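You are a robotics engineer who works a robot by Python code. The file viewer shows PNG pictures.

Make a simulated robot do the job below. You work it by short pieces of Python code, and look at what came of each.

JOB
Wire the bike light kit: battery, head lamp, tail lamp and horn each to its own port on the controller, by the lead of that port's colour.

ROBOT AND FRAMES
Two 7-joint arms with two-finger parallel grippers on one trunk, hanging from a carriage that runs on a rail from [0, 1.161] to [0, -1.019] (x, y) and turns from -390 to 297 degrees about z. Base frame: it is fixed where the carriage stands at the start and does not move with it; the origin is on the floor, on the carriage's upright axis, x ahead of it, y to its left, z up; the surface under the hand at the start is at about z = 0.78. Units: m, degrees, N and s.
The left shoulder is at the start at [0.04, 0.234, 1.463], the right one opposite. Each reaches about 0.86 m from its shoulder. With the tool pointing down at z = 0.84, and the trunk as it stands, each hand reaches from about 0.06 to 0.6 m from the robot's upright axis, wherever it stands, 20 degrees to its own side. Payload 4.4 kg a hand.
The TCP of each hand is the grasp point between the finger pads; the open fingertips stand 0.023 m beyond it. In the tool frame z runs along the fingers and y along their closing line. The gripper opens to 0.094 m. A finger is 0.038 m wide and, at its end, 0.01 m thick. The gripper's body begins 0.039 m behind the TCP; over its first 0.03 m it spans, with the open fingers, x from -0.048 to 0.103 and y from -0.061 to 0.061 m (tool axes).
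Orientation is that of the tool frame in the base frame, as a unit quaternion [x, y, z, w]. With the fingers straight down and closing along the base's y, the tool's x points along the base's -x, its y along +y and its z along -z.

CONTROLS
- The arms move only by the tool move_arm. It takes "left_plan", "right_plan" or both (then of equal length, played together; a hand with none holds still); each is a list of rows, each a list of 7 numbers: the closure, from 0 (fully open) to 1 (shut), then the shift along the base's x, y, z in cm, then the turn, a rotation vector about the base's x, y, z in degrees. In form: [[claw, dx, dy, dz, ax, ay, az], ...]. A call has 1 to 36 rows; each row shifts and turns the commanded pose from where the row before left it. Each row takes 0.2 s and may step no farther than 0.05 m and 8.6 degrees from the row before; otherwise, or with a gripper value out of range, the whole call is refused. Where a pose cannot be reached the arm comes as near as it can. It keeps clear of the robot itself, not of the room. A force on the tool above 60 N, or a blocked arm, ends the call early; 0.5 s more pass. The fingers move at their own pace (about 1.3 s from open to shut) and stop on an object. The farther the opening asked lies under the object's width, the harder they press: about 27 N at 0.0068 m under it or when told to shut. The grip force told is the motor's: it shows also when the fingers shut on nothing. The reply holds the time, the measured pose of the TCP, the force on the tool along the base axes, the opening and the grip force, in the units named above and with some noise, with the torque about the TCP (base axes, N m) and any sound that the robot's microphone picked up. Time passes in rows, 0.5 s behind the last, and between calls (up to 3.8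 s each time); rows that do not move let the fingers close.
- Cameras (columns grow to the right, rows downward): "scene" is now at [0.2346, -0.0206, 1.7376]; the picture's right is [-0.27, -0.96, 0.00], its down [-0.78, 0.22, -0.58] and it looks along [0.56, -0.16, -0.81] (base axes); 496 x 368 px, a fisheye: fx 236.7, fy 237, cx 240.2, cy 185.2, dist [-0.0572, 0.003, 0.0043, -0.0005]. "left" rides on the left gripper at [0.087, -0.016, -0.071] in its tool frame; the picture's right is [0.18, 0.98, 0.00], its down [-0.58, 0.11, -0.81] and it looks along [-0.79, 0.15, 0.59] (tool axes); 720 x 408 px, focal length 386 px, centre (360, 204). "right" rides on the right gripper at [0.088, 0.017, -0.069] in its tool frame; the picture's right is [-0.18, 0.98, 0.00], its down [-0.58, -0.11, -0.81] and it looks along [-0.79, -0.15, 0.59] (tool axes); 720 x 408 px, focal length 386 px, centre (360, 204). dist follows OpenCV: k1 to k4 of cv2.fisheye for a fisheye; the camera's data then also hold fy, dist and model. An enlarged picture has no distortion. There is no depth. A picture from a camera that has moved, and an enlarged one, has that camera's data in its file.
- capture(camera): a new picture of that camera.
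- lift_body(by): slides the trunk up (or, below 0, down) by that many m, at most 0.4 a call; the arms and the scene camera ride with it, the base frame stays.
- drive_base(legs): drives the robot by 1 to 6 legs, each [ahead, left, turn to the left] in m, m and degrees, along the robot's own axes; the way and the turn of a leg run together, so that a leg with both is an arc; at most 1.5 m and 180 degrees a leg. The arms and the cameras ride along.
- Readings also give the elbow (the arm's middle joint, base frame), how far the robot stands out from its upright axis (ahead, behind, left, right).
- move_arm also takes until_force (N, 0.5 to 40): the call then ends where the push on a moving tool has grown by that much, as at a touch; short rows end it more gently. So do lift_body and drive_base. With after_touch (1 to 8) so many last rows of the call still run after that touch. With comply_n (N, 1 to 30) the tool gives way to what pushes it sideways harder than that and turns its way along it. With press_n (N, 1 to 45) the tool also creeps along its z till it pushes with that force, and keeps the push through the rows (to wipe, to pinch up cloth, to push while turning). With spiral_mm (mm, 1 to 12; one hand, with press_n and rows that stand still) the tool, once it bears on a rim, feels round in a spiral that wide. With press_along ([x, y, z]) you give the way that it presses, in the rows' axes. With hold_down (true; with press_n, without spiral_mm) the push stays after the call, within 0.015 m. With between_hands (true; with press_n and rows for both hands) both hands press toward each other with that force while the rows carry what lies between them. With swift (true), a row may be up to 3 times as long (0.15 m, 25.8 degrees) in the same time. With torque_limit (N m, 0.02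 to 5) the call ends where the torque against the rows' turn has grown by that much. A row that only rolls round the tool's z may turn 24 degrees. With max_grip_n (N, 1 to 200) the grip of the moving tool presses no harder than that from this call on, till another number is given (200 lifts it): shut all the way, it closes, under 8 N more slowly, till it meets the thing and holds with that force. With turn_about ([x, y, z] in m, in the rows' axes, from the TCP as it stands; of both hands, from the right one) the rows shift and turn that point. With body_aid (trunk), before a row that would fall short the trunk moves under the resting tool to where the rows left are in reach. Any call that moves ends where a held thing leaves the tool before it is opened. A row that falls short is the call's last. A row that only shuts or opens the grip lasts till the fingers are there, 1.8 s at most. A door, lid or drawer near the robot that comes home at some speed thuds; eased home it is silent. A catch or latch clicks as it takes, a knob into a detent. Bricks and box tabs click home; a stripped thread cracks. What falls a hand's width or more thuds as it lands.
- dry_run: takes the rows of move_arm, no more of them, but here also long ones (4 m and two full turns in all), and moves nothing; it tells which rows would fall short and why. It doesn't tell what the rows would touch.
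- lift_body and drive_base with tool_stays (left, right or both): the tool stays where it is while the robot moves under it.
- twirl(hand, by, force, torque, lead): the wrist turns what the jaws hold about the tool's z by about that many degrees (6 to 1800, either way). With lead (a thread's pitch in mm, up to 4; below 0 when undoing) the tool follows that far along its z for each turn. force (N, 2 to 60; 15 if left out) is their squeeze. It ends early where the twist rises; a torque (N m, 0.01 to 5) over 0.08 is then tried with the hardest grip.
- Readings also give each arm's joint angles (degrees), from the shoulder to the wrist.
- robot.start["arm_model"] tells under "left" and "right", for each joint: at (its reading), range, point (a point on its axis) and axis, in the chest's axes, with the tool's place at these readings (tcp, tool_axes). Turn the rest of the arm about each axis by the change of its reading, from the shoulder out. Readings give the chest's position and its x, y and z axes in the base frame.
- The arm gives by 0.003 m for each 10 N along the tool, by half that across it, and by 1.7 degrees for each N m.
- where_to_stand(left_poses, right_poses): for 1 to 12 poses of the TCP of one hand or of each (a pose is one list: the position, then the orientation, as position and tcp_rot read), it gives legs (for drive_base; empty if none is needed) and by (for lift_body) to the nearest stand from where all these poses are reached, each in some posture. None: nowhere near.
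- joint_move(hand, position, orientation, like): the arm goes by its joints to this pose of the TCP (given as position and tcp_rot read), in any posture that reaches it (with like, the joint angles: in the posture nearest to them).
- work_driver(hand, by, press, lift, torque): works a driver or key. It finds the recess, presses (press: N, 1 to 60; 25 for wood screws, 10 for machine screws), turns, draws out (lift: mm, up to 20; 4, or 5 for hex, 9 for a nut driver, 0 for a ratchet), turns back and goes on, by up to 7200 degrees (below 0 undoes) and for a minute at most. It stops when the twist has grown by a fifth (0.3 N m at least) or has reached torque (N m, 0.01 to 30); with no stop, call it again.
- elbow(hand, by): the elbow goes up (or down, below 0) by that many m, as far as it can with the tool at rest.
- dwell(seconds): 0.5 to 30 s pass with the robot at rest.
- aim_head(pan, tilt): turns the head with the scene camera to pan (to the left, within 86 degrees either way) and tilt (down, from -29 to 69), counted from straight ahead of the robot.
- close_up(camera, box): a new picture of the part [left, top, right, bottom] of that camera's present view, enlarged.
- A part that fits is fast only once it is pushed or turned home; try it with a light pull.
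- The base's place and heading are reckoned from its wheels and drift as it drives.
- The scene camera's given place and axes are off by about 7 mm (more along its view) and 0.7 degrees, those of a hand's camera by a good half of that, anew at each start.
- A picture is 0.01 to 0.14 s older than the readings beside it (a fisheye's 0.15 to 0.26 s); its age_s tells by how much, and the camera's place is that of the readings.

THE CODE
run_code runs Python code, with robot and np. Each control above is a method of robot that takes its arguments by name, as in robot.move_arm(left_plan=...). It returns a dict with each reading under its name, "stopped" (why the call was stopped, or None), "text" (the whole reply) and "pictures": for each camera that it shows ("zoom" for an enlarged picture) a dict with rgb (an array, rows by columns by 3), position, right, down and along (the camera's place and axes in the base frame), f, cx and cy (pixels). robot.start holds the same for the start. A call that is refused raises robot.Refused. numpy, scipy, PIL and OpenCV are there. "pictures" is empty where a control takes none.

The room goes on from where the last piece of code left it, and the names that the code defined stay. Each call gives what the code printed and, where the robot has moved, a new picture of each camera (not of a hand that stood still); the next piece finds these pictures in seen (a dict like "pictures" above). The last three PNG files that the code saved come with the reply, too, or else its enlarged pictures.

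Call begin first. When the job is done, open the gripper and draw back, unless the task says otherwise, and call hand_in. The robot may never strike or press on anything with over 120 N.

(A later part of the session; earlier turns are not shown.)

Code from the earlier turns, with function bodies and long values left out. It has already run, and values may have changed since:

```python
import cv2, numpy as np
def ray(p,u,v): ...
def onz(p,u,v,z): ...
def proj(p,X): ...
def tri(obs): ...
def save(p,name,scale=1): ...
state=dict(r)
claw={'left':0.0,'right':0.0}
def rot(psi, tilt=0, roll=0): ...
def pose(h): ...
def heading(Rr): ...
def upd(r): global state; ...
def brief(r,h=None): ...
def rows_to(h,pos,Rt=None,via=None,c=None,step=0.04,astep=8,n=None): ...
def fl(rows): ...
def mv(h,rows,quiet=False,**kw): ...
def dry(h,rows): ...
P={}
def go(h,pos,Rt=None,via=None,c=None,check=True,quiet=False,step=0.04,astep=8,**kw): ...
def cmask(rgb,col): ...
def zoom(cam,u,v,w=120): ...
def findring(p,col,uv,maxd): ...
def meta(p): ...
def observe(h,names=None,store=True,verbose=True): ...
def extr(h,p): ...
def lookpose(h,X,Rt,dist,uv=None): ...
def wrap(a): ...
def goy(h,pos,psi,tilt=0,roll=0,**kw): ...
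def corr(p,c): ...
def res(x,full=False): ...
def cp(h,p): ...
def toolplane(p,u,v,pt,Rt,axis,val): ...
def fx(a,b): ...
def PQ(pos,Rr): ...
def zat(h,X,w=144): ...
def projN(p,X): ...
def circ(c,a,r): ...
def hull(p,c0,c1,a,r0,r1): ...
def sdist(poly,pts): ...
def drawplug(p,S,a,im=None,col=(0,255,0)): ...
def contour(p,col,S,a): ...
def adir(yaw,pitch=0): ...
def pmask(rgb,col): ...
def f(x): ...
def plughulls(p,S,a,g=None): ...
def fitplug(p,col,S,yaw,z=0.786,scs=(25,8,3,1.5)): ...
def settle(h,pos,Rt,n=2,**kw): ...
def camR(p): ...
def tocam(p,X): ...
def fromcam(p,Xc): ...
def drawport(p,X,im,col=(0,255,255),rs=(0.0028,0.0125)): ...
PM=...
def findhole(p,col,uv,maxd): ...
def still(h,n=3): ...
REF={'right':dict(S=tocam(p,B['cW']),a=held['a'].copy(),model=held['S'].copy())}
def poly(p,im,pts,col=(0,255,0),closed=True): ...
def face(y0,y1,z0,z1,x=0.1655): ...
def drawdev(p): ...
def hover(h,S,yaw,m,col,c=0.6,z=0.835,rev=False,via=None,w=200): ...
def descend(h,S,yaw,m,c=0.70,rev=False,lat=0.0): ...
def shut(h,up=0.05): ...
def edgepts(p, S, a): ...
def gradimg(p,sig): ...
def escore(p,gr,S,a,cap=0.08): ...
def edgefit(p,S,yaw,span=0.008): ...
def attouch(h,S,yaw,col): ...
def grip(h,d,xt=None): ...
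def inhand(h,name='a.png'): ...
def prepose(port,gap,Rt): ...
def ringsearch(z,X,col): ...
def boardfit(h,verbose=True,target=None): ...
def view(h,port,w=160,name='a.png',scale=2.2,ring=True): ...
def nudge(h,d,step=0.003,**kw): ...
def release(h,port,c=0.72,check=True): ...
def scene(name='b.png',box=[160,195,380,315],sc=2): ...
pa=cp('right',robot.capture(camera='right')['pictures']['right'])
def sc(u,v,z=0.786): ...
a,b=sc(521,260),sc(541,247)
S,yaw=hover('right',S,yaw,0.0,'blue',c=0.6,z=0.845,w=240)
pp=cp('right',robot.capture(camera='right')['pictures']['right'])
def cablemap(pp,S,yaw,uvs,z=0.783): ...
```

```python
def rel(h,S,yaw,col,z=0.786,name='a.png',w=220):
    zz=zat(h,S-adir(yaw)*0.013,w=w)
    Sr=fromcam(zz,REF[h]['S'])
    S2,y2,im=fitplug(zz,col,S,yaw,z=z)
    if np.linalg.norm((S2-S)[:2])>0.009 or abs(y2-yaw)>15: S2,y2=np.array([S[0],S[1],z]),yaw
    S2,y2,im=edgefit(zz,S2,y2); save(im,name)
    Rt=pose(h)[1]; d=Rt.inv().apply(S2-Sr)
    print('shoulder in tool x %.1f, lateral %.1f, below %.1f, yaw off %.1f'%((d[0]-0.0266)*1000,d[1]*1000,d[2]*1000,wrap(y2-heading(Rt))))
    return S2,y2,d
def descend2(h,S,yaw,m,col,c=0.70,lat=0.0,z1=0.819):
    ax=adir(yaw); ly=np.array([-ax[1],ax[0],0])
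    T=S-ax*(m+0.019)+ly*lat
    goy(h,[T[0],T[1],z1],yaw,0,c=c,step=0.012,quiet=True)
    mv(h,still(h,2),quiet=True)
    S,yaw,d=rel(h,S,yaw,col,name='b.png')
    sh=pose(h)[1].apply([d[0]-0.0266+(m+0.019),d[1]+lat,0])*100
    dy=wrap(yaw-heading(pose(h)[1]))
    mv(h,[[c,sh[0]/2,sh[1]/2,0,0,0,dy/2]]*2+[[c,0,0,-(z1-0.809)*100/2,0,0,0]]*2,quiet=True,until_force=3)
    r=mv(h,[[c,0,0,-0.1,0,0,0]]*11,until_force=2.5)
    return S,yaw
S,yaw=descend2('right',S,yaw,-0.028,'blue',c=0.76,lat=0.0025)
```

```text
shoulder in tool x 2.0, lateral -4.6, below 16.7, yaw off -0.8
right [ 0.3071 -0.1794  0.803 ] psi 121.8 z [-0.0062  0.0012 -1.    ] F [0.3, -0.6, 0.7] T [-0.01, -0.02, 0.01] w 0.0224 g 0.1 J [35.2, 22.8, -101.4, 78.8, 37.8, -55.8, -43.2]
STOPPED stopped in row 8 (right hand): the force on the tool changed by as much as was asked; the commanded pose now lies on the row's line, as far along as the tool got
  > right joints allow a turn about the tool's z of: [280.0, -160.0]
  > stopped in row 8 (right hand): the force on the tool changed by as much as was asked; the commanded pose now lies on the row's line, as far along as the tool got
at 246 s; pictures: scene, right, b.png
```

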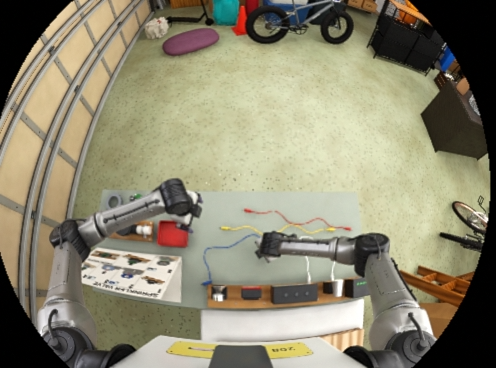

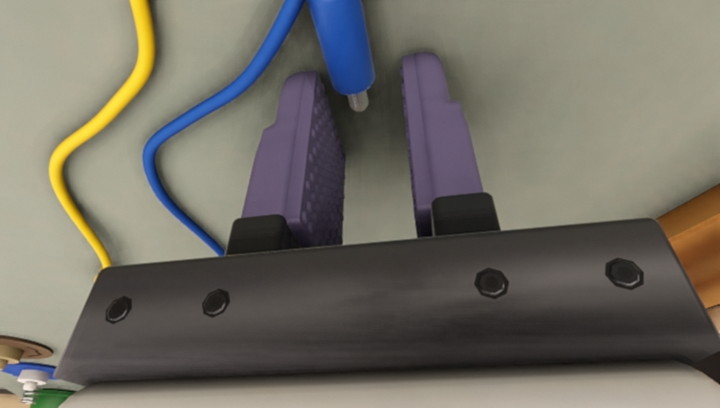

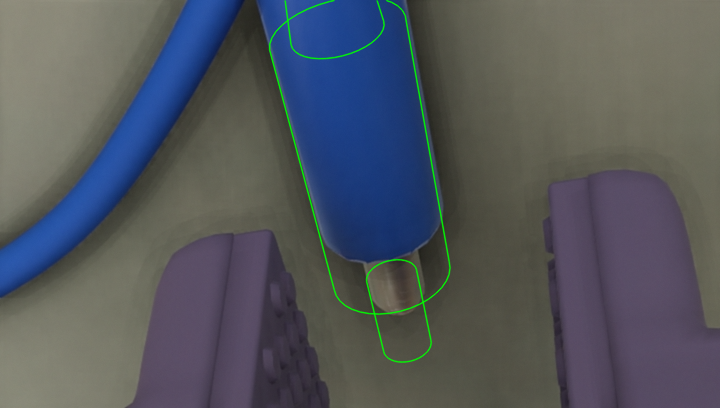

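```python
pp=cp('right',seen['right'])
Sr=fromcam(pp,REF['right']['S'])
X=onz(pp,354,96,Sr[2]+0.006); Rt=pose('right')[1]
print('front top rim in tool',Rt.inv().apply(X-Sr)+[-0.0266,0,0])
sh=Rt.apply([0.0075,-0.0005,0])*100
mv('right',[[0.76,0,0,0.06,0,0,0]]+[[0.76,sh[0]/3,sh[1]/3,0,0,0,0]]*3)
```

```text
front top rim in tool [ 0.0147 -0.0015 -0.0062]
right [ 0.3114 -0.1871  0.8042] psi 121.7 z [-0.0062  0.0012 -1.    ] F [-0.1, 0.4, 0.7] T [0.02, 0.02, 0.01] w 0.0225 g 0.0 J [35.5, 23.3, -101.3, 78.6, 38.4, -55.3, -44.0]
  > right joints allow a turn about the tool's z of: [280.0, -160.0]
at 247 s; pictures: scene, right
```

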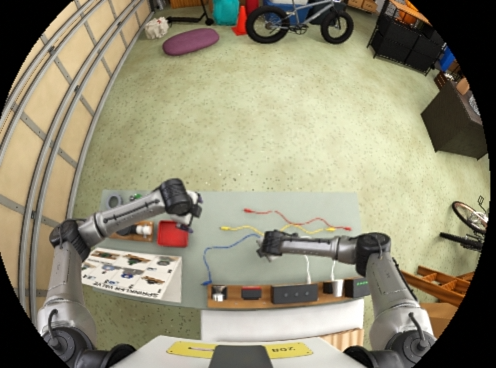

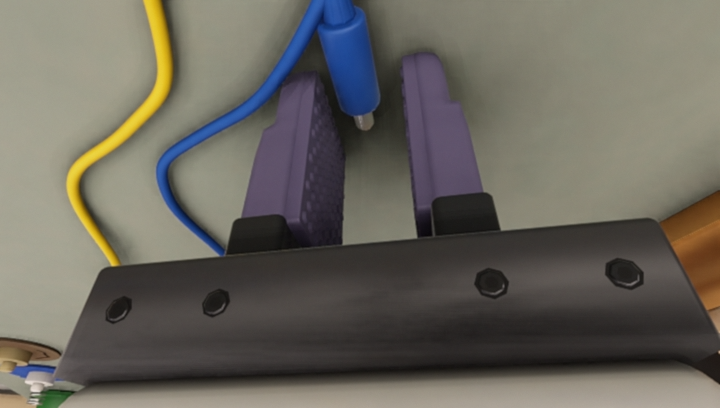

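```python
mv('right',[[1,0,0,0,0,0,0]]*2)
mv('right',[[1,0,0,0.3,0,0,0]],quiet=True)
def swing(h,K0,K1,y0,y1,arm,n):
    rows=[];prev=K0+adir(y0)*arm
    for i in range(1,n+1):
        y=y0+(y1-y0)*i/n; cur=K0+(K1-K0)*i/n+adir(y)*arm
        rows.append([claw[h],*((cur-prev)*100),0,0,(y1-y0)/n]);prev=cur
    d=robot.dry_run(**{h+'_plan':fl(rows)})
    if 'every row is in reach' not in d['text']: print(d['text']); return
    return mv(h,rows)
p0,Rt=pose('right'); y0=heading(Rt); K0=p0-adir(y0)*0.043; print(K0)
swing('right',K0,np.array([0.31,-0.225,K0[2]]),y0,245,0.043,24)
```

```text
right [ 0.3116 -0.1868  0.8042] psi 121.7 z [-0.0035  0.0019 -1.    ] F [-0.3, -0.2, 0.2] T [0.01, 0.0, 0.0] w 0.0105 g 27.4 J [35.5, 23.3, -101.3, 78.6, 38.4, -55.3, -44.0]
  > right joints allow a turn about the tool's z of: [280.0, -160.0]
[ 0.3353 -0.2226  0.8068]
right [ 0.2904 -0.2644  0.8069] psi -114.9 z [-0.0006 -0.0028 -1.    ] F [-0.2, 0.4, -0.5] T [0.02, 0.0, -0.01] w 0.0105 g 26.8 J [51.1, 26.7, -130.4, 85.3, 39.4, -40.5, -147.8]
  > right joints allow a turn about the tool's z of: [360.0, -40.0]
at 254 s; pictures: scene, right
```

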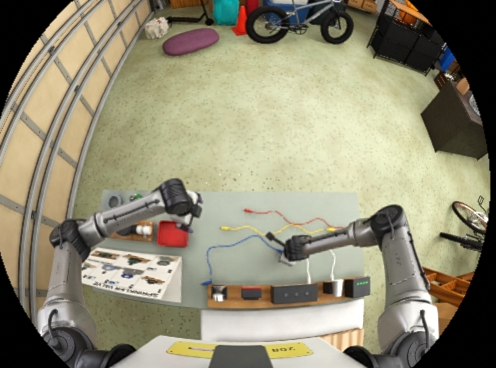

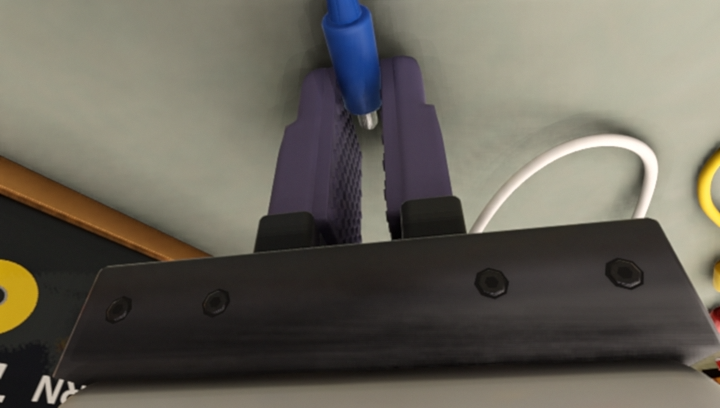

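```python
mv('right',[[1,0,0,-0.28,0,0,0],[0.70,0,0,0,0,0,0],[0.70,0,0,0,0,0,0]],quiet=True)
p0,_=pose('right'); S=p0-adir(245)*0.007; S[2]=0.786; yaw=245
mv('right',[[0.70,0,0,1.0,0,0,0]]*3,quiet=True)
S,yaw=hover('right',S,yaw,0.022,'blue',c=0.55,w=240)
```

```text
right [ 0.3107 -0.2201  0.8353] psi -115.0 z [ 0.0005 -0.0045 -1.    ] F [0.1, -0.5, 0.0] T [-0.02, 0.0, -0.01] w 0.0426 g 0.1 J [54.5, 23.0, -129.1, 88.0, 43.9, -45.2, -147.6]
  > right joints allow a turn about the tool's z of: [360.0, -40.0]
plug [ 0.2936 -0.2562  0.786 ] 243.99314829326266
at 257 s; pictures: scene, right, a.png
```

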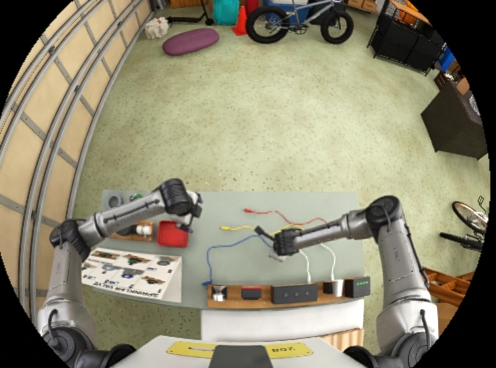

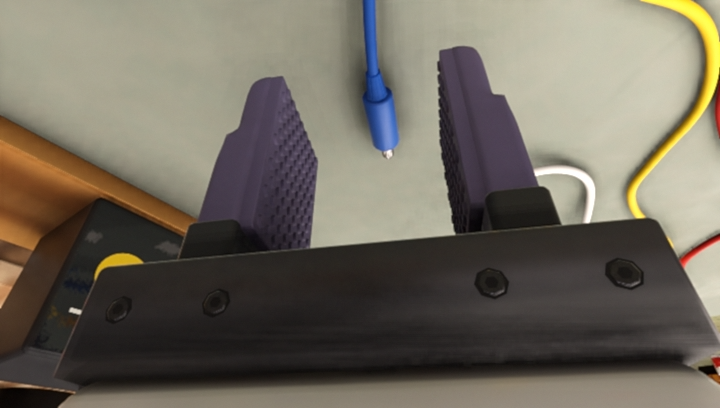

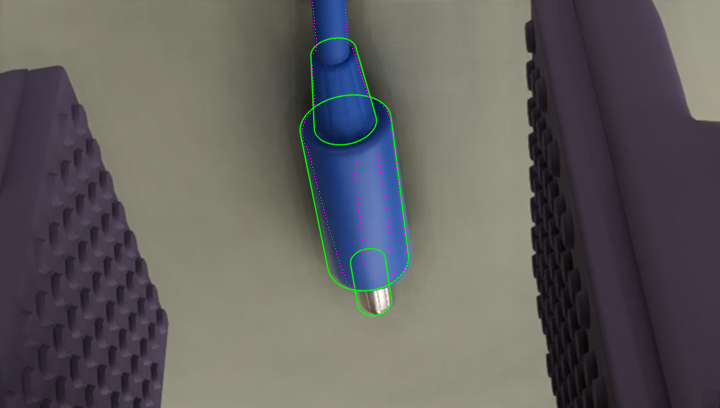

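```python
_pm2=pmask
def pmask(rgb,col):
    hsv=cv2.cvtColor(cv2.GaussianBlur(rgb,(0,0),0.8),cv2.COLOR_RGB2HSV).astype(int);H,S,V=hsv[...,0],hsv[...,1],hsv[...,2]
    if col=='blue': return (H>100)&(H<119)&(S>85)&(V>30)
    if col=='red': return ((H<9)|(H>170))&(S>105)&(V>40)
    if col=='yellow': return (H>15)&(H<33)&(S>115)&(V>60)
    return _pm2(rgb,col)
S,yaw=descend2('right',S,yaw,0.009,'blue',c=0.70)
S2,y2,d=attouch('right',S,yaw,'blue')
```

```text
shoulder in tool x -28.8, lateral 0.1, below 15.8, yaw off 0.8
right [ 0.3057 -0.2334  0.8031] psi -115.1 z [ 0.0017  0.0011 -1.    ] F [0.2, -0.8, -1.1] T [0.0, -0.01, 0.02] w 0.0287 g 0.0 J [51.2, 22.2, -129.7, 81.8, 43.2, -40.8, -149.0]
STOPPED stopped in row 8 (right hand): the force on the tool changed by as much as was asked; the commanded pose now lies on the row's line, as far along as the tool got
  > right joints allow a turn about the tool's z of: [360.0, -40.0]
  > stopped in row 8 (right hand): the force on the tool changed by as much as was asked; the commanded pose now lies on the row's line, as far along as the tool got
z 0.7860179900804259 shoulder in tool x -27.0, lateral -0.2, yaw off 0.1
at 262 s; pictures: scene, right, b.png, a.png
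```

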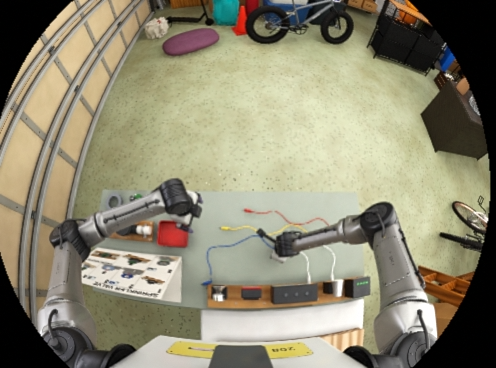

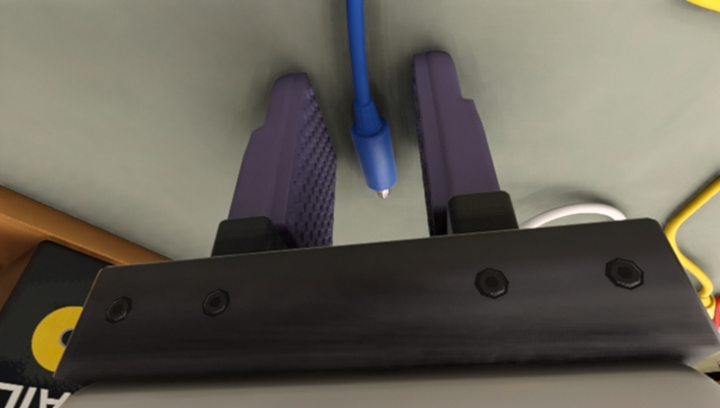

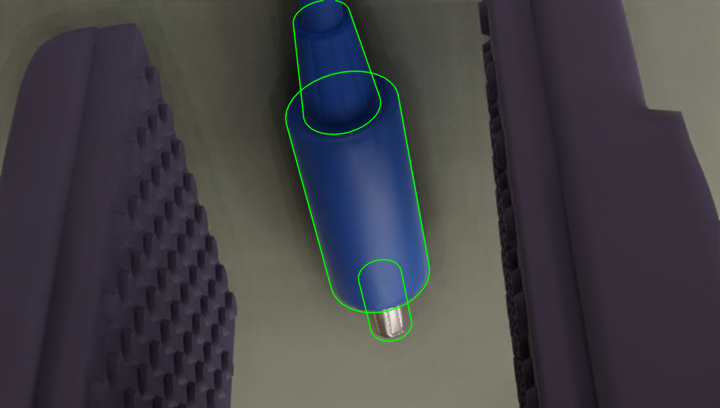

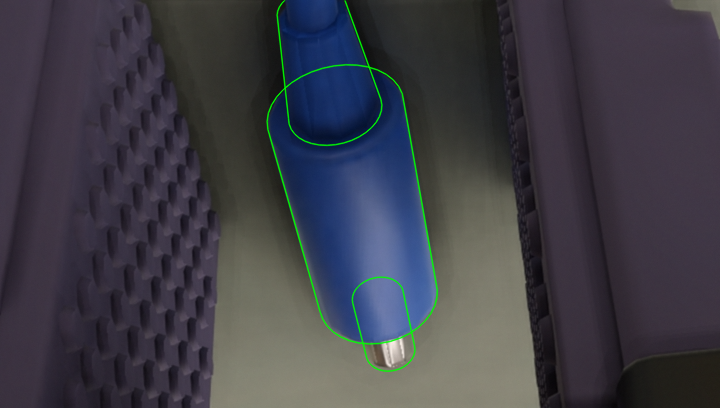

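```python
grip('right',d)
mv('right',[[1,0,0,1.0,0,0,0]]*4,quiet=True)
zh=inhand('right','b.png')
goy('right',prepose('cB',0.04,rot(180)),180,step=0.012,astep=5)
go('right',prepose('cB',0.012,rot(180)),rot(180),step=0.008)
mv('right',still('right'),quiet=True)
d=view('right','cB',w=200)
```

```text
right [ 0.3054 -0.233   0.8035] psi -115.1 z [ 0.0017  0.0011 -1.    ] F [0.0, 0.1, 0.6] T [0.04, -0.01, 0.0] w 0.0105 g 27.0 J [51.2, 22.2, -129.6, 81.9, 43.2, -40.9, -148.9]
  > right joints allow a turn about the tool's z of: [360.0, -40.0]
right [ 0.2432 -0.2657  0.8446] psi -179.9 z [-0.002  0.004 -1.   ] F [-0.1, -0.1, -0.1] T [0.03, 0.01, 0.01] w 0.0105 g 27.1 J [37.9, 38.2, -109.7, 99.1, 30.1, -55.9, -91.3]
  > right joints allow a turn about the tool's z of: [350.0, -110.0]
right [ 0.2149 -0.2643  0.8461] psi 179.8 z [-0.002  0.004 -1.   ] F [-0.1, 0.1, 0.0] T [0.0, 0.04, 0.01] w 0.0105 g 27.1 J [35.5, 39.0, -109.9, 101.8, 26.2, -57.4, -88.0]
  > right joints allow a turn about the tool's z of: [340.0, -110.0]
ring found at [ 0.   -0.1   0.05] score 80.6
['tail', 'cR', 'cB'] shift [-0.9  0.4  0.6] rot [-0.08  0.02 -0.1 ] res [ 0.   0.1  0.1 -0.1 -0.4 -0.1]
port-tip mm [-13.9367  -1.3445  -0.019 ] axis [-1.      0.0048  0.0066]
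at 270 s; pictures: scene, right, b.png, a.png
```

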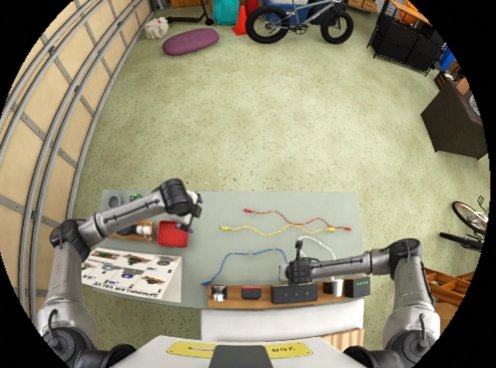

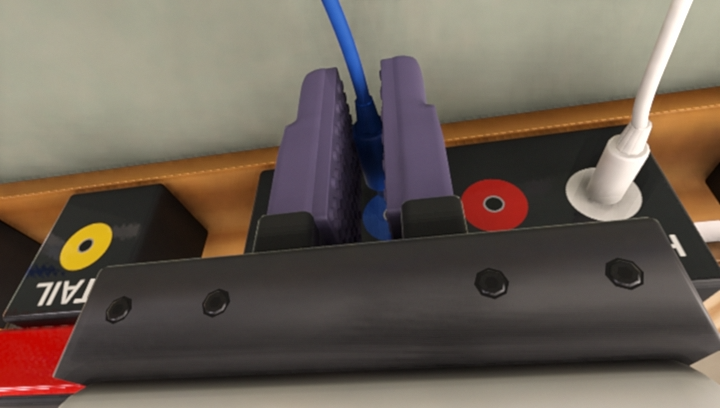

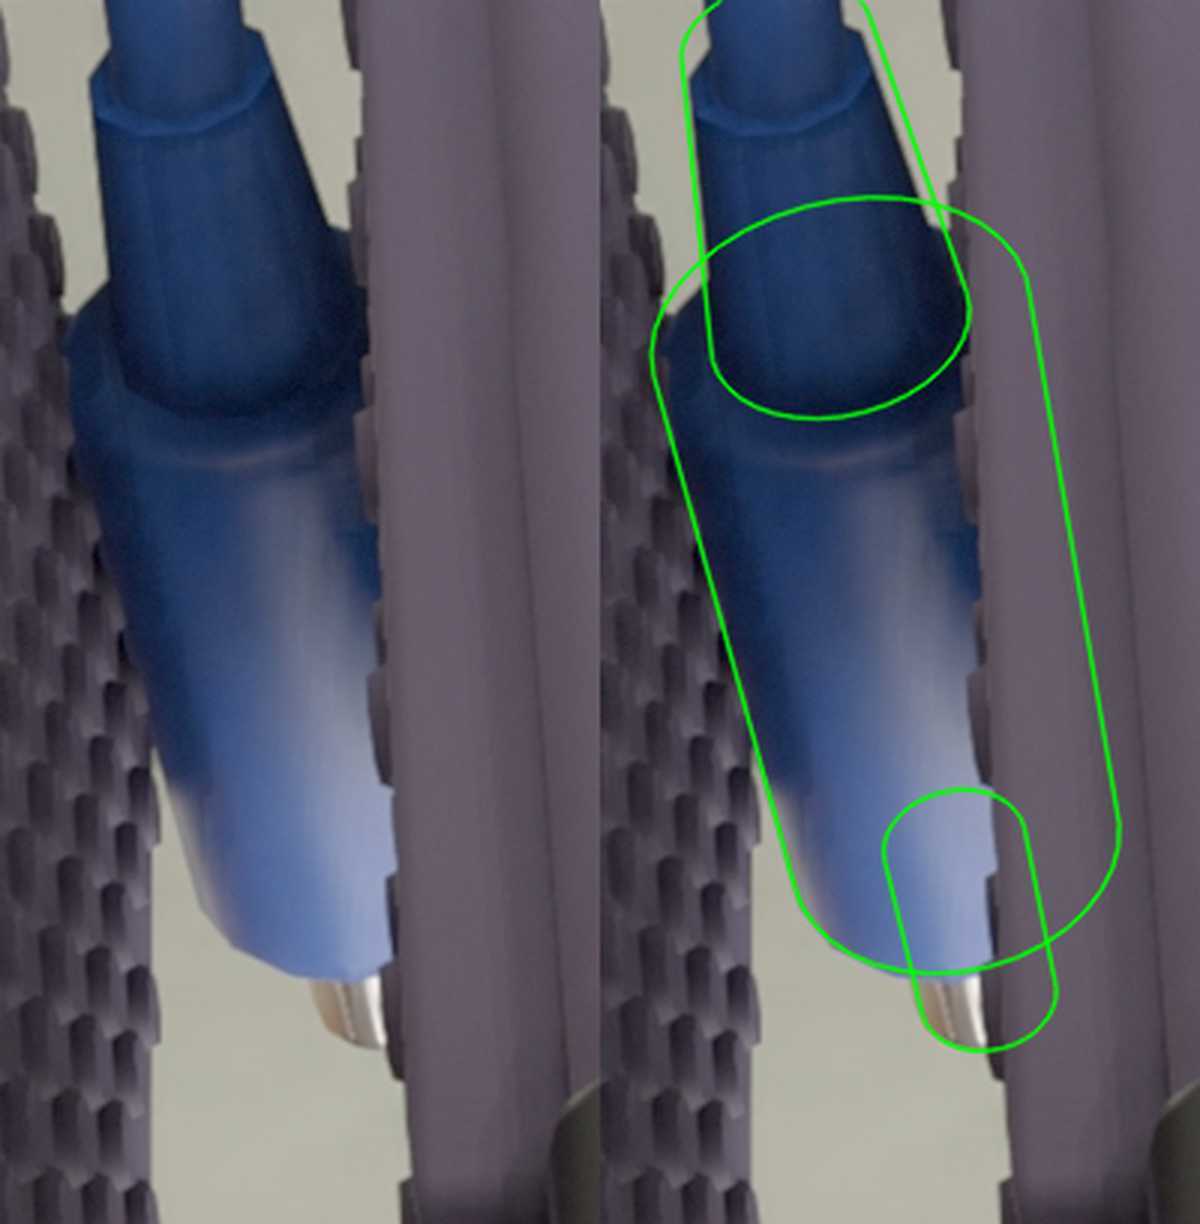

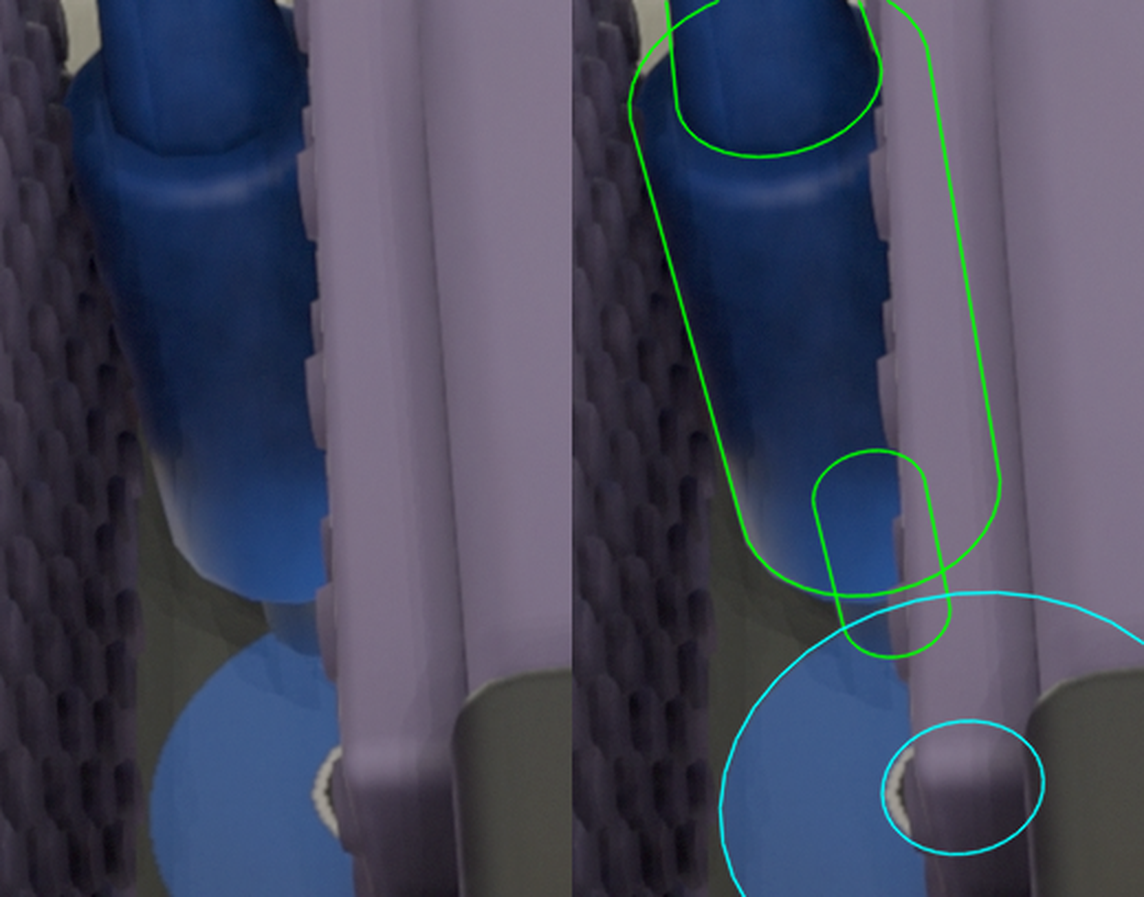

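```python
def approach(h,port,d,bias=np.zeros(3)):
    nudge(h,d+[0.0035,0,0]+bias,step=0.002,until_force=3,quiet=True); mv(h,still(h,2),quiet=True)
    for i in range(3):
        d=view(h,port,name='b.png')+bias
        if np.hypot(d[1],d[2])<0.0005: break
        nudge(h,[0,d[1]*0.8,d[2]*0.8],quiet=True); mv(h,still(h,2),quiet=True)
    n=int((0.0055-d[0])/0.0006)+3
    r=mv(h,[[1,-0.06,0,0,0,0,0]]*n,until_force=3.5,quiet=True)
    r=mv(h,still(h,4))
    return view(h,port)
d=approach('right','cB',d)
```

```text
ring found at [ 0.  -0.1  0.2] score 46.0
['tail', 'cR', 'cB'] shift [-0.9 -0.4  0.9] rot [-0.16  0.02 -0.15] res [ 0.1  0.3  0.1  0.  -0.4 -0.6]
port-tip mm [-3.7045 -0.1793 -0.4103] axis [-1.      0.0038  0.0068]
right [ 0.2005 -0.2644  0.8455] psi 179.8 z [ 0.004  0.002 -1.   ] F [0.1, -1.0, -3.7] T [-0.01, -0.11, 0.03] w 0.0105 g 26.6 J [34.0, 39.6, -110.2, 103.0, 23.5, -58.1, -86.4]
  > right joints allow a turn about the tool's z of: [340.0, -120.0]
ring found at [ 0.   -0.1   0.15] score 35.5
['tail', 'cR', 'cB'] shift [-0.8 -0.1  1.3] rot [-0.04  0.03 -0.07] res [ 0.1  0.1  0.1  0.1 -0.4 -0.5]
port-tip mm [ 0.4558 -0.1749  0.3557] axis [-1.      0.0021  0.0027]
at 275 s; pictures: scene, right, b.png, a.png
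```

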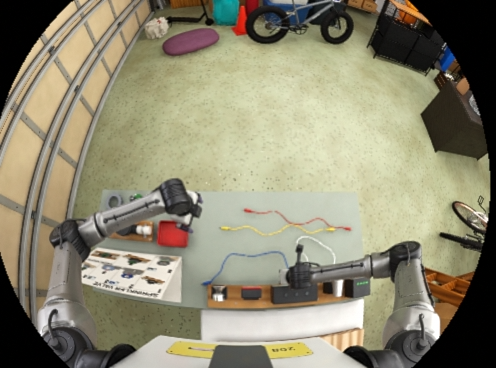

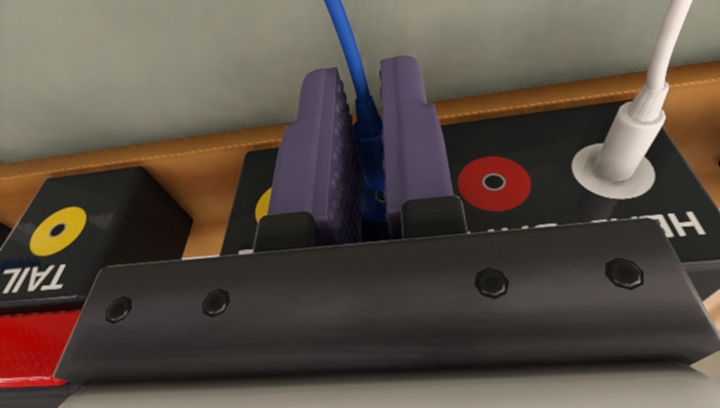

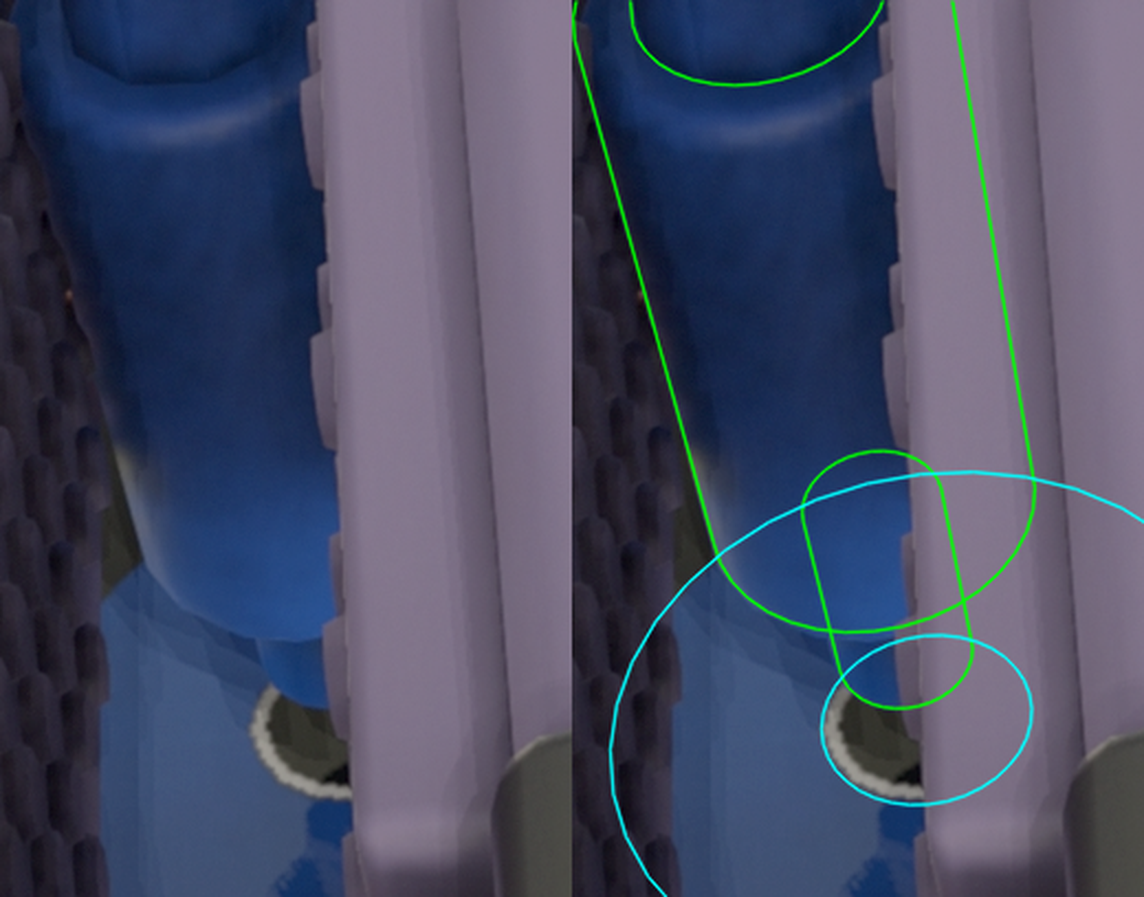

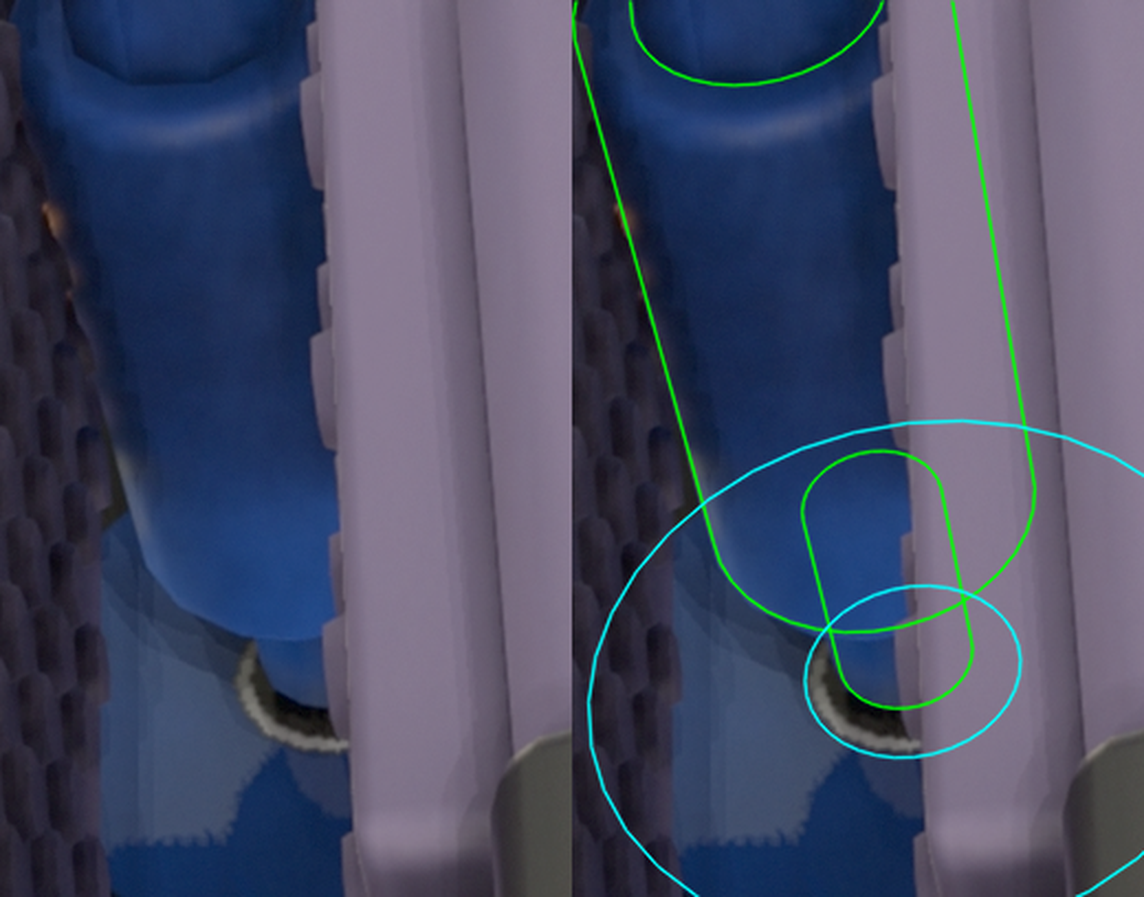

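```python
def relieve(h):
    Fv=np.array(state[h+'_ft_force']); Rt=pose(h)[1]; ft=Rt.inv().apply([0,Fv[1],Fv[2]])
    sh=Rt.apply([0,ft[1]*0.0002*(abs(ft[1])>1.2),ft[2]*0.0003*(abs(ft[2])>1.0)])
    if np.linalg.norm(sh)>0: mv(h,[[1,*(sh*100),0,0,0]]+still(h,4))
def push(h,port,d):
    r=mv(h,[[1,-0.06,0,0,0,0,0]]*max(1,int((0.005-d[0])/0.0006)),until_force=5,quiet=True)
    mv(h,still(h,4)); relieve(h)
    r=mv(h,[[1,-0.06,0,0,0,0,0]]*25,until_force=14)
    return r,view(h,port)
relieve('right')
r,d=push('right','cB',d)
```

```text
right [ 0.2006 -0.2644  0.8453] psi 179.8 z [ 0.002  0.002 -1.   ] F [-0.5, 0.2, 0.2] T [0.03, 0.0, 0.02] w 0.0105 g 27.4 J [34.1, 39.5, -110.2, 102.9, 23.7, -58.0, -86.5]
  > right joints allow a turn about the tool's z of: [340.0, -120.0]
right [ 0.1989 -0.2633  0.8462] psi 179.8 z [ 0.004  0.002 -1.   ] F [3.1, -0.2, -0.3] T [-0.02, -0.1, -0.04] w 0.0105 g 26.8 J [33.7, 39.6, -110.2, 103.1, 23.1, -58.2, -86.1]
  > right joints allow a turn about the tool's z of: [340.0, -120.0]
right [ 0.1913 -0.2638  0.8462] psi 179.8 z [ 0.018   0.002  -0.9998] F [14.4, -1.9, -0.2] T [-0.03, -0.18, 0.05] w 0.0105 g 26.9 J [32.6, 39.9, -110.3, 104.0, 20.8, -58.8, -84.8]
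  > right joints allow a turn about the tool's z of: [340.0, -120.0]
  > heard: snap
ring found at [ 0.   -0.95  0.55] score 12.8
['tail', 'cR', 'cB'] shift [-0.8 -0.9  0.7] rot [ 0.12  0.02 -0.29] res [ 0.4  0.2  1.2  0.4 -3.3 -1.4]
port-tip mm [ 9.5268 -0.3569  0.4251] axis [-0.9999  0.004  -0.011 ]
at 284 s; pictures: scene, right, a.png
```

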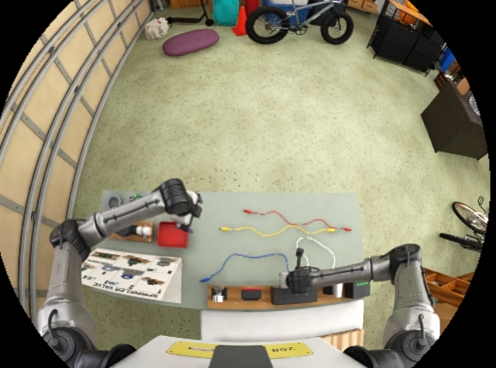

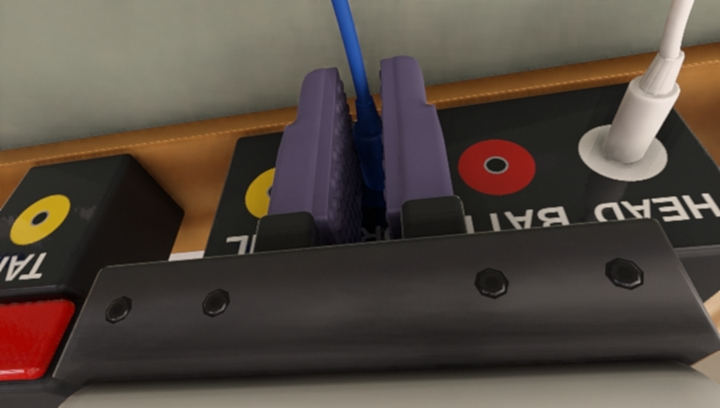

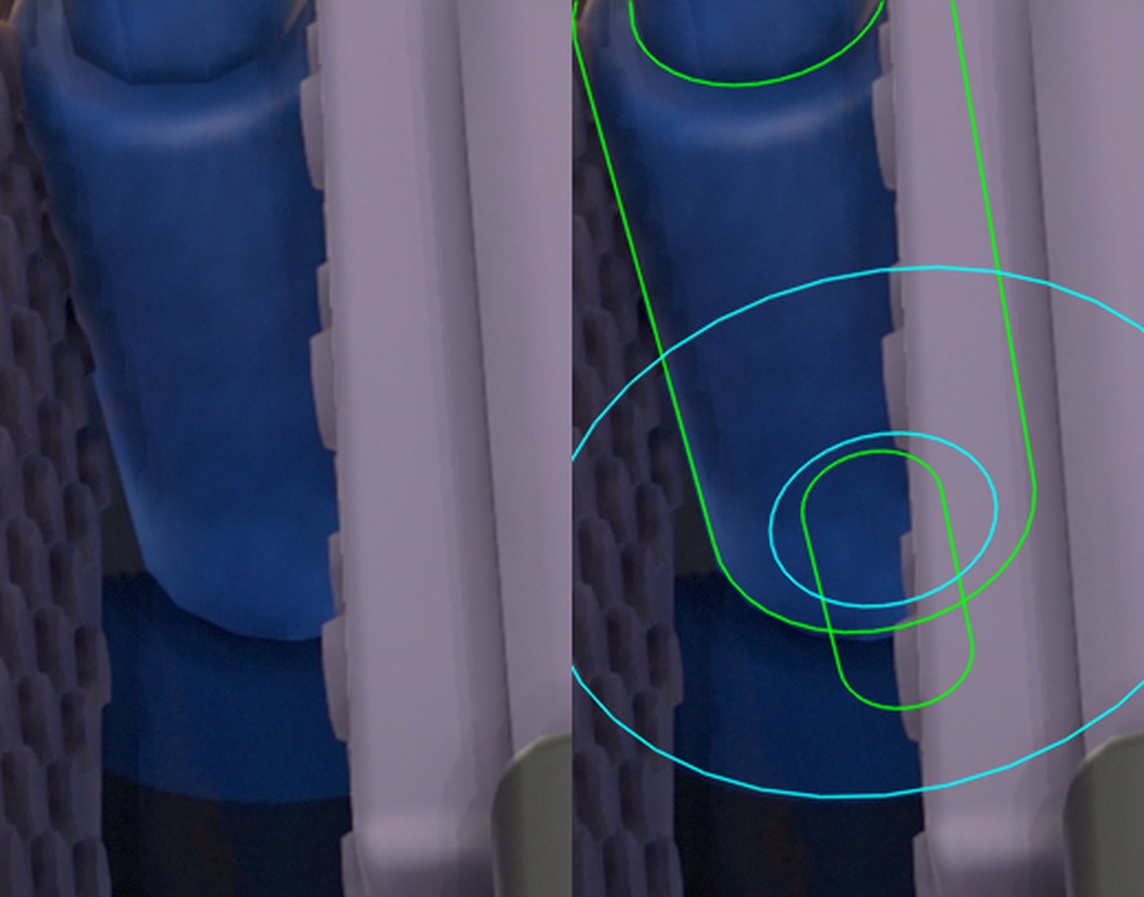

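```python
if release('right','cB',check=False):
    goy('right',[0.27,-0.33,0.93],140,15,c=0.3,quiet=True)
    save(zat('right',PM['cB'],200),'a.png')
    goy('right',[0.30,-0.45,0.98],140,0,c=0.3,quiet=True)
    scene()
```

```text
[0.1914, -0.2638, 0.846] [9.0, -0.4, 0.7] []
[0.1915, -0.2637, 0.8459] [3.5, -0.2, -0.6] []
[0.1916, -0.2638, 0.8458] [0.1, 0.3, 0.2] []
[0.1907, -0.2644, 0.8456] [-4.6, -0.1, 1.4] []
right [ 0.1915 -0.2642  0.8444] psi 179.8 z [-0.002  0.002 -1.   ] F [-1.2, -0.3, 0.2] T [-0.01, 0.01, -0.02] w 0.027 g 0.0 J [33.1, 39.7, -110.3, 103.3, 22.5, -58.3, -85.8]
  > right joints allow a turn about the tool's z of: [340.0, -120.0]
right [ 0.2027 -0.2651  0.8935] psi 179.8 z [-0.002  0.002 -1.   ] F [0.8, 1.0, 0.8] T [-0.02, 0.04, 0.02] w 0.027 g 0.0 J [36.9, 43.1, -109.6, 112.4, 25.1, -63.8, -86.2]
  > right joints allow a turn about the tool's z of: [350.0, -120.0]
at 297 s; pictures: scene, right, a.png, b.png
```

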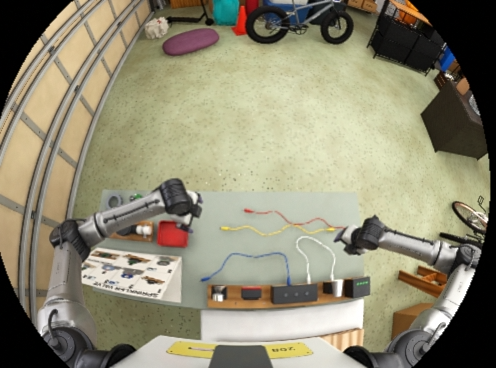

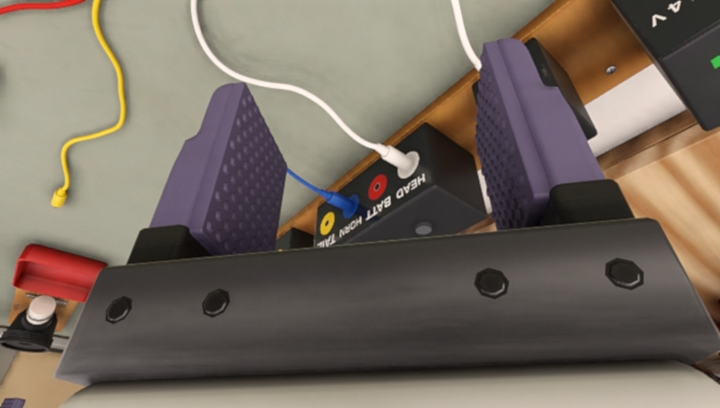

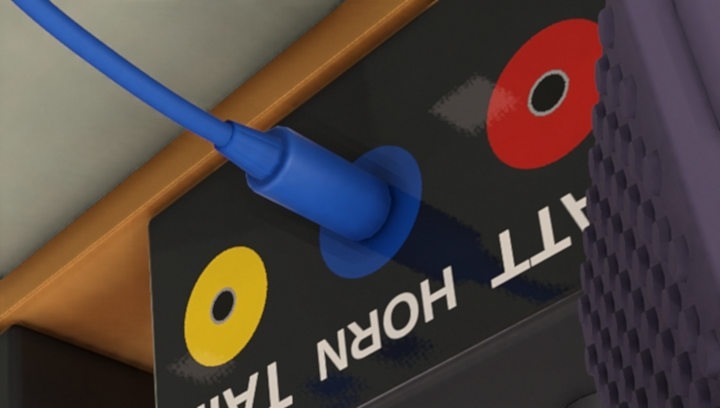

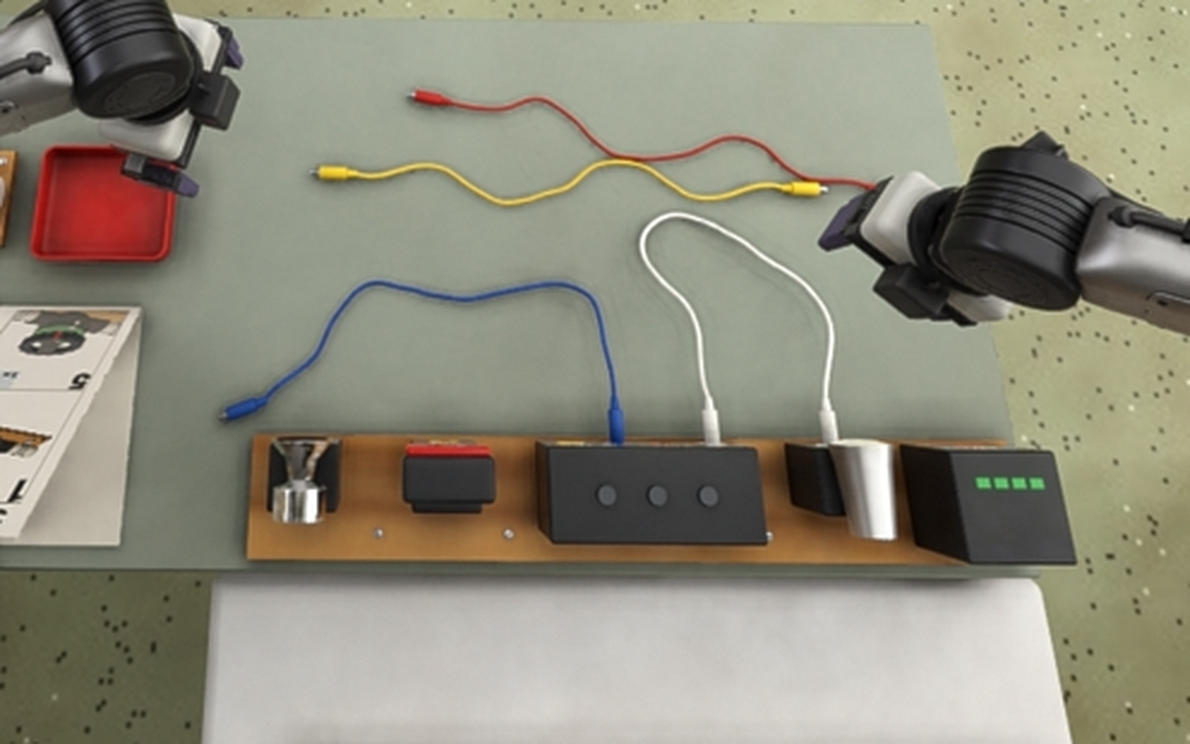

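```python
for uv in [(226,415),(256,404),(268,398),(290,378),(315,358),(330,325),(350,298)]: print(uv,sc(*uv,0.783))
goy('left',[0.42,0.28,1.12],-100,0,quiet=True)
goy('right',[0.30,-0.15,0.95],140,0,c=0.62,quiet=True)
goy('right',[0.26,-0.01,0.86],140,0,c=0.62)
pb=cp('right',robot.capture(camera='right')['pictures']['right'])
```

```text
(226, 415) [0.1837 0.0758 0.783 ]
(256, 404) [0.1926 0.0497 0.783 ]
(268, 398) [0.1975 0.0393 0.783 ]
(290, 378) [0.214  0.0204 0.783 ]
(315, 358) [ 0.2307 -0.0015  0.783 ]
(330, 325) [ 0.2588 -0.0144  0.783 ]
(350, 298) [ 0.2823 -0.0323  0.783 ]
right [ 0.2599 -0.0097  0.8614] psi 140.0 z [ 0.0056 -0.0021 -1.    ] F [0.4, -0.6, -0.6] T [0.04, 0.02, -0.01] w 0.036 g 0.0 J [32.2, 5.0, -98.3, 80.0, 32.4, -73.0, -51.1]
  > right joints allow a turn about the tool's z of: [200.0, -150.0]
at 302 s; pictures: scene, right, left
```

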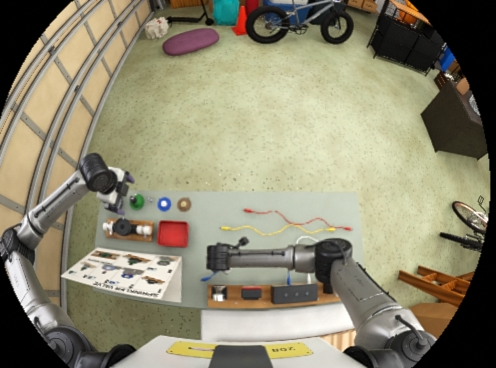

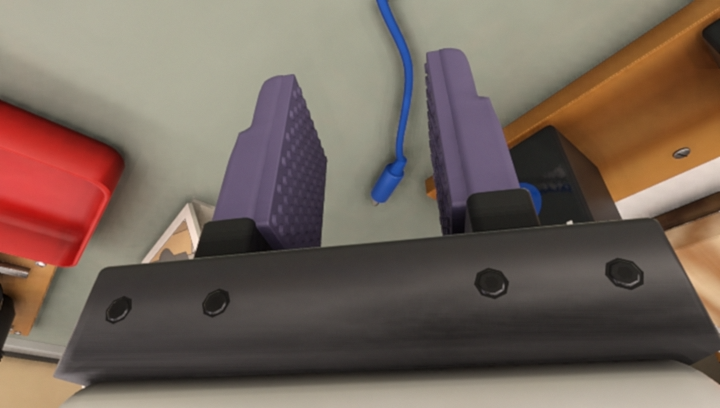

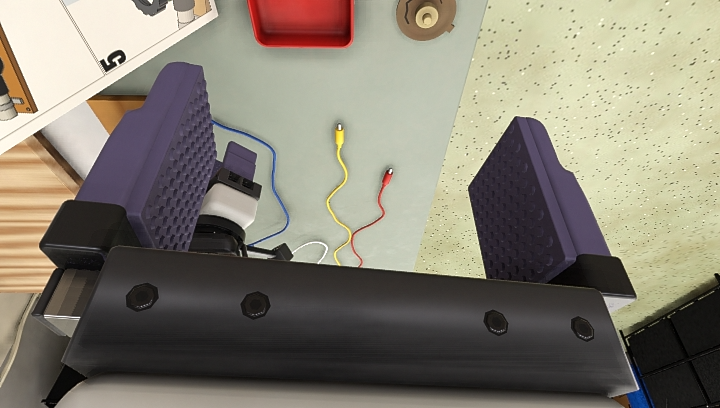

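```python
pts=np.array([onz(pb,*uv,0.783) for uv in [(382,2),(397,35),(408,65),(408,95),(403,130),(399,155)]]); print(pts)
a,b=pts[0],pts[2]; c_=(a+b)/2; yw=np.degrees(np.arctan2(b[1]-a[1],b[0]-a[0])); print(c_,yw)
descend('right',c_,yw,-0.019,c=0.68)
if state['right_position'][2]<0.8045:
    shut('right',0.03)
    p0,_=pose('right')
    mv('right',[[1,0,0,0.3,0,0,0]],quiet=True)
    go('right',p0+[0.068,-0.002,0.003],step=0.006,until_force=5)
    mv('right',[[1,0,0,-0.25,0,0,0],[0.75,0,0,0,0,0,0],[0.75,0,0,0,0,0,0]],quiet=True)
    mv('right',[[0.75,0,0,1.5,0,0,0]]*4,quiet=True)
    goy('right',[0.32,-0.10,0.95],140,0,c=0.3,quiet=True)
    goy('right',[0.32,-0.45,0.98],140,0,c=0.0,quiet=True)
    scene()
```

```text
[[ 0.2579 -0.019   0.783 ]
 [ 0.2439 -0.0128  0.783 ]
 [ 0.2302 -0.0057  0.783 ]
 [ 0.2186  0.006   0.783 ]
 [ 0.2047  0.0236  0.783 ]
 [ 0.1932  0.0386  0.783 ]]
[ 0.244  -0.0123  0.783 ] 154.28872573962644
right [ 0.2415 -0.0126  0.8028] psi 154.3 z [ 0.0037  0.0074 -1.    ] F [-1.0, -1.5, 0.0] T [-0.01, 0.02, 0.01] w 0.0302 g 0.1 J [30.2, 1.7, -103.7, 68.2, 32.6, -62.6, -65.0]
STOPPED stopped in row 7 (right hand): the force on the tool changed by as much as was asked; the commanded pose now lies on the row's line, as far along as the tool got
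  > right joints allow a turn about the tool's z of: [210.0, -130.0]
  > stopped in row 7 (right hand): the force on the tool changed by as much as was asked; the commanded pose now lies on the row's line, as far along as the tool got
right [ 0.243  -0.013   0.8047] psi 154.3 z [ 0.0039 -0.0009 -1.    ] F [0.3, -0.8, 1.2] T [-0.01, 0.02, -0.02] w 0.0035 g 26.7 J [30.2, 1.4, -103.8, 67.8, 32.7, -62.9, -65.0]
  > right joints allow a turn about the tool's z of: [210.0, -130.0]
right [ 0.3107 -0.0166  0.8087] psi 154.3 z [ 0.0039 -0.0009 -1.    ] F [0.1, 0.1, 0.3] T [0.02, 0.0, 0.0] w 0.0035 g 27.1 J [34.2, 0.1, -100.5, 61.0, 39.2, -60.5, -73.7]
  > right joints allow a turn about the tool's z of: [210.0, -120.0]
at 317 s; pictures: scene, right, b.png
```

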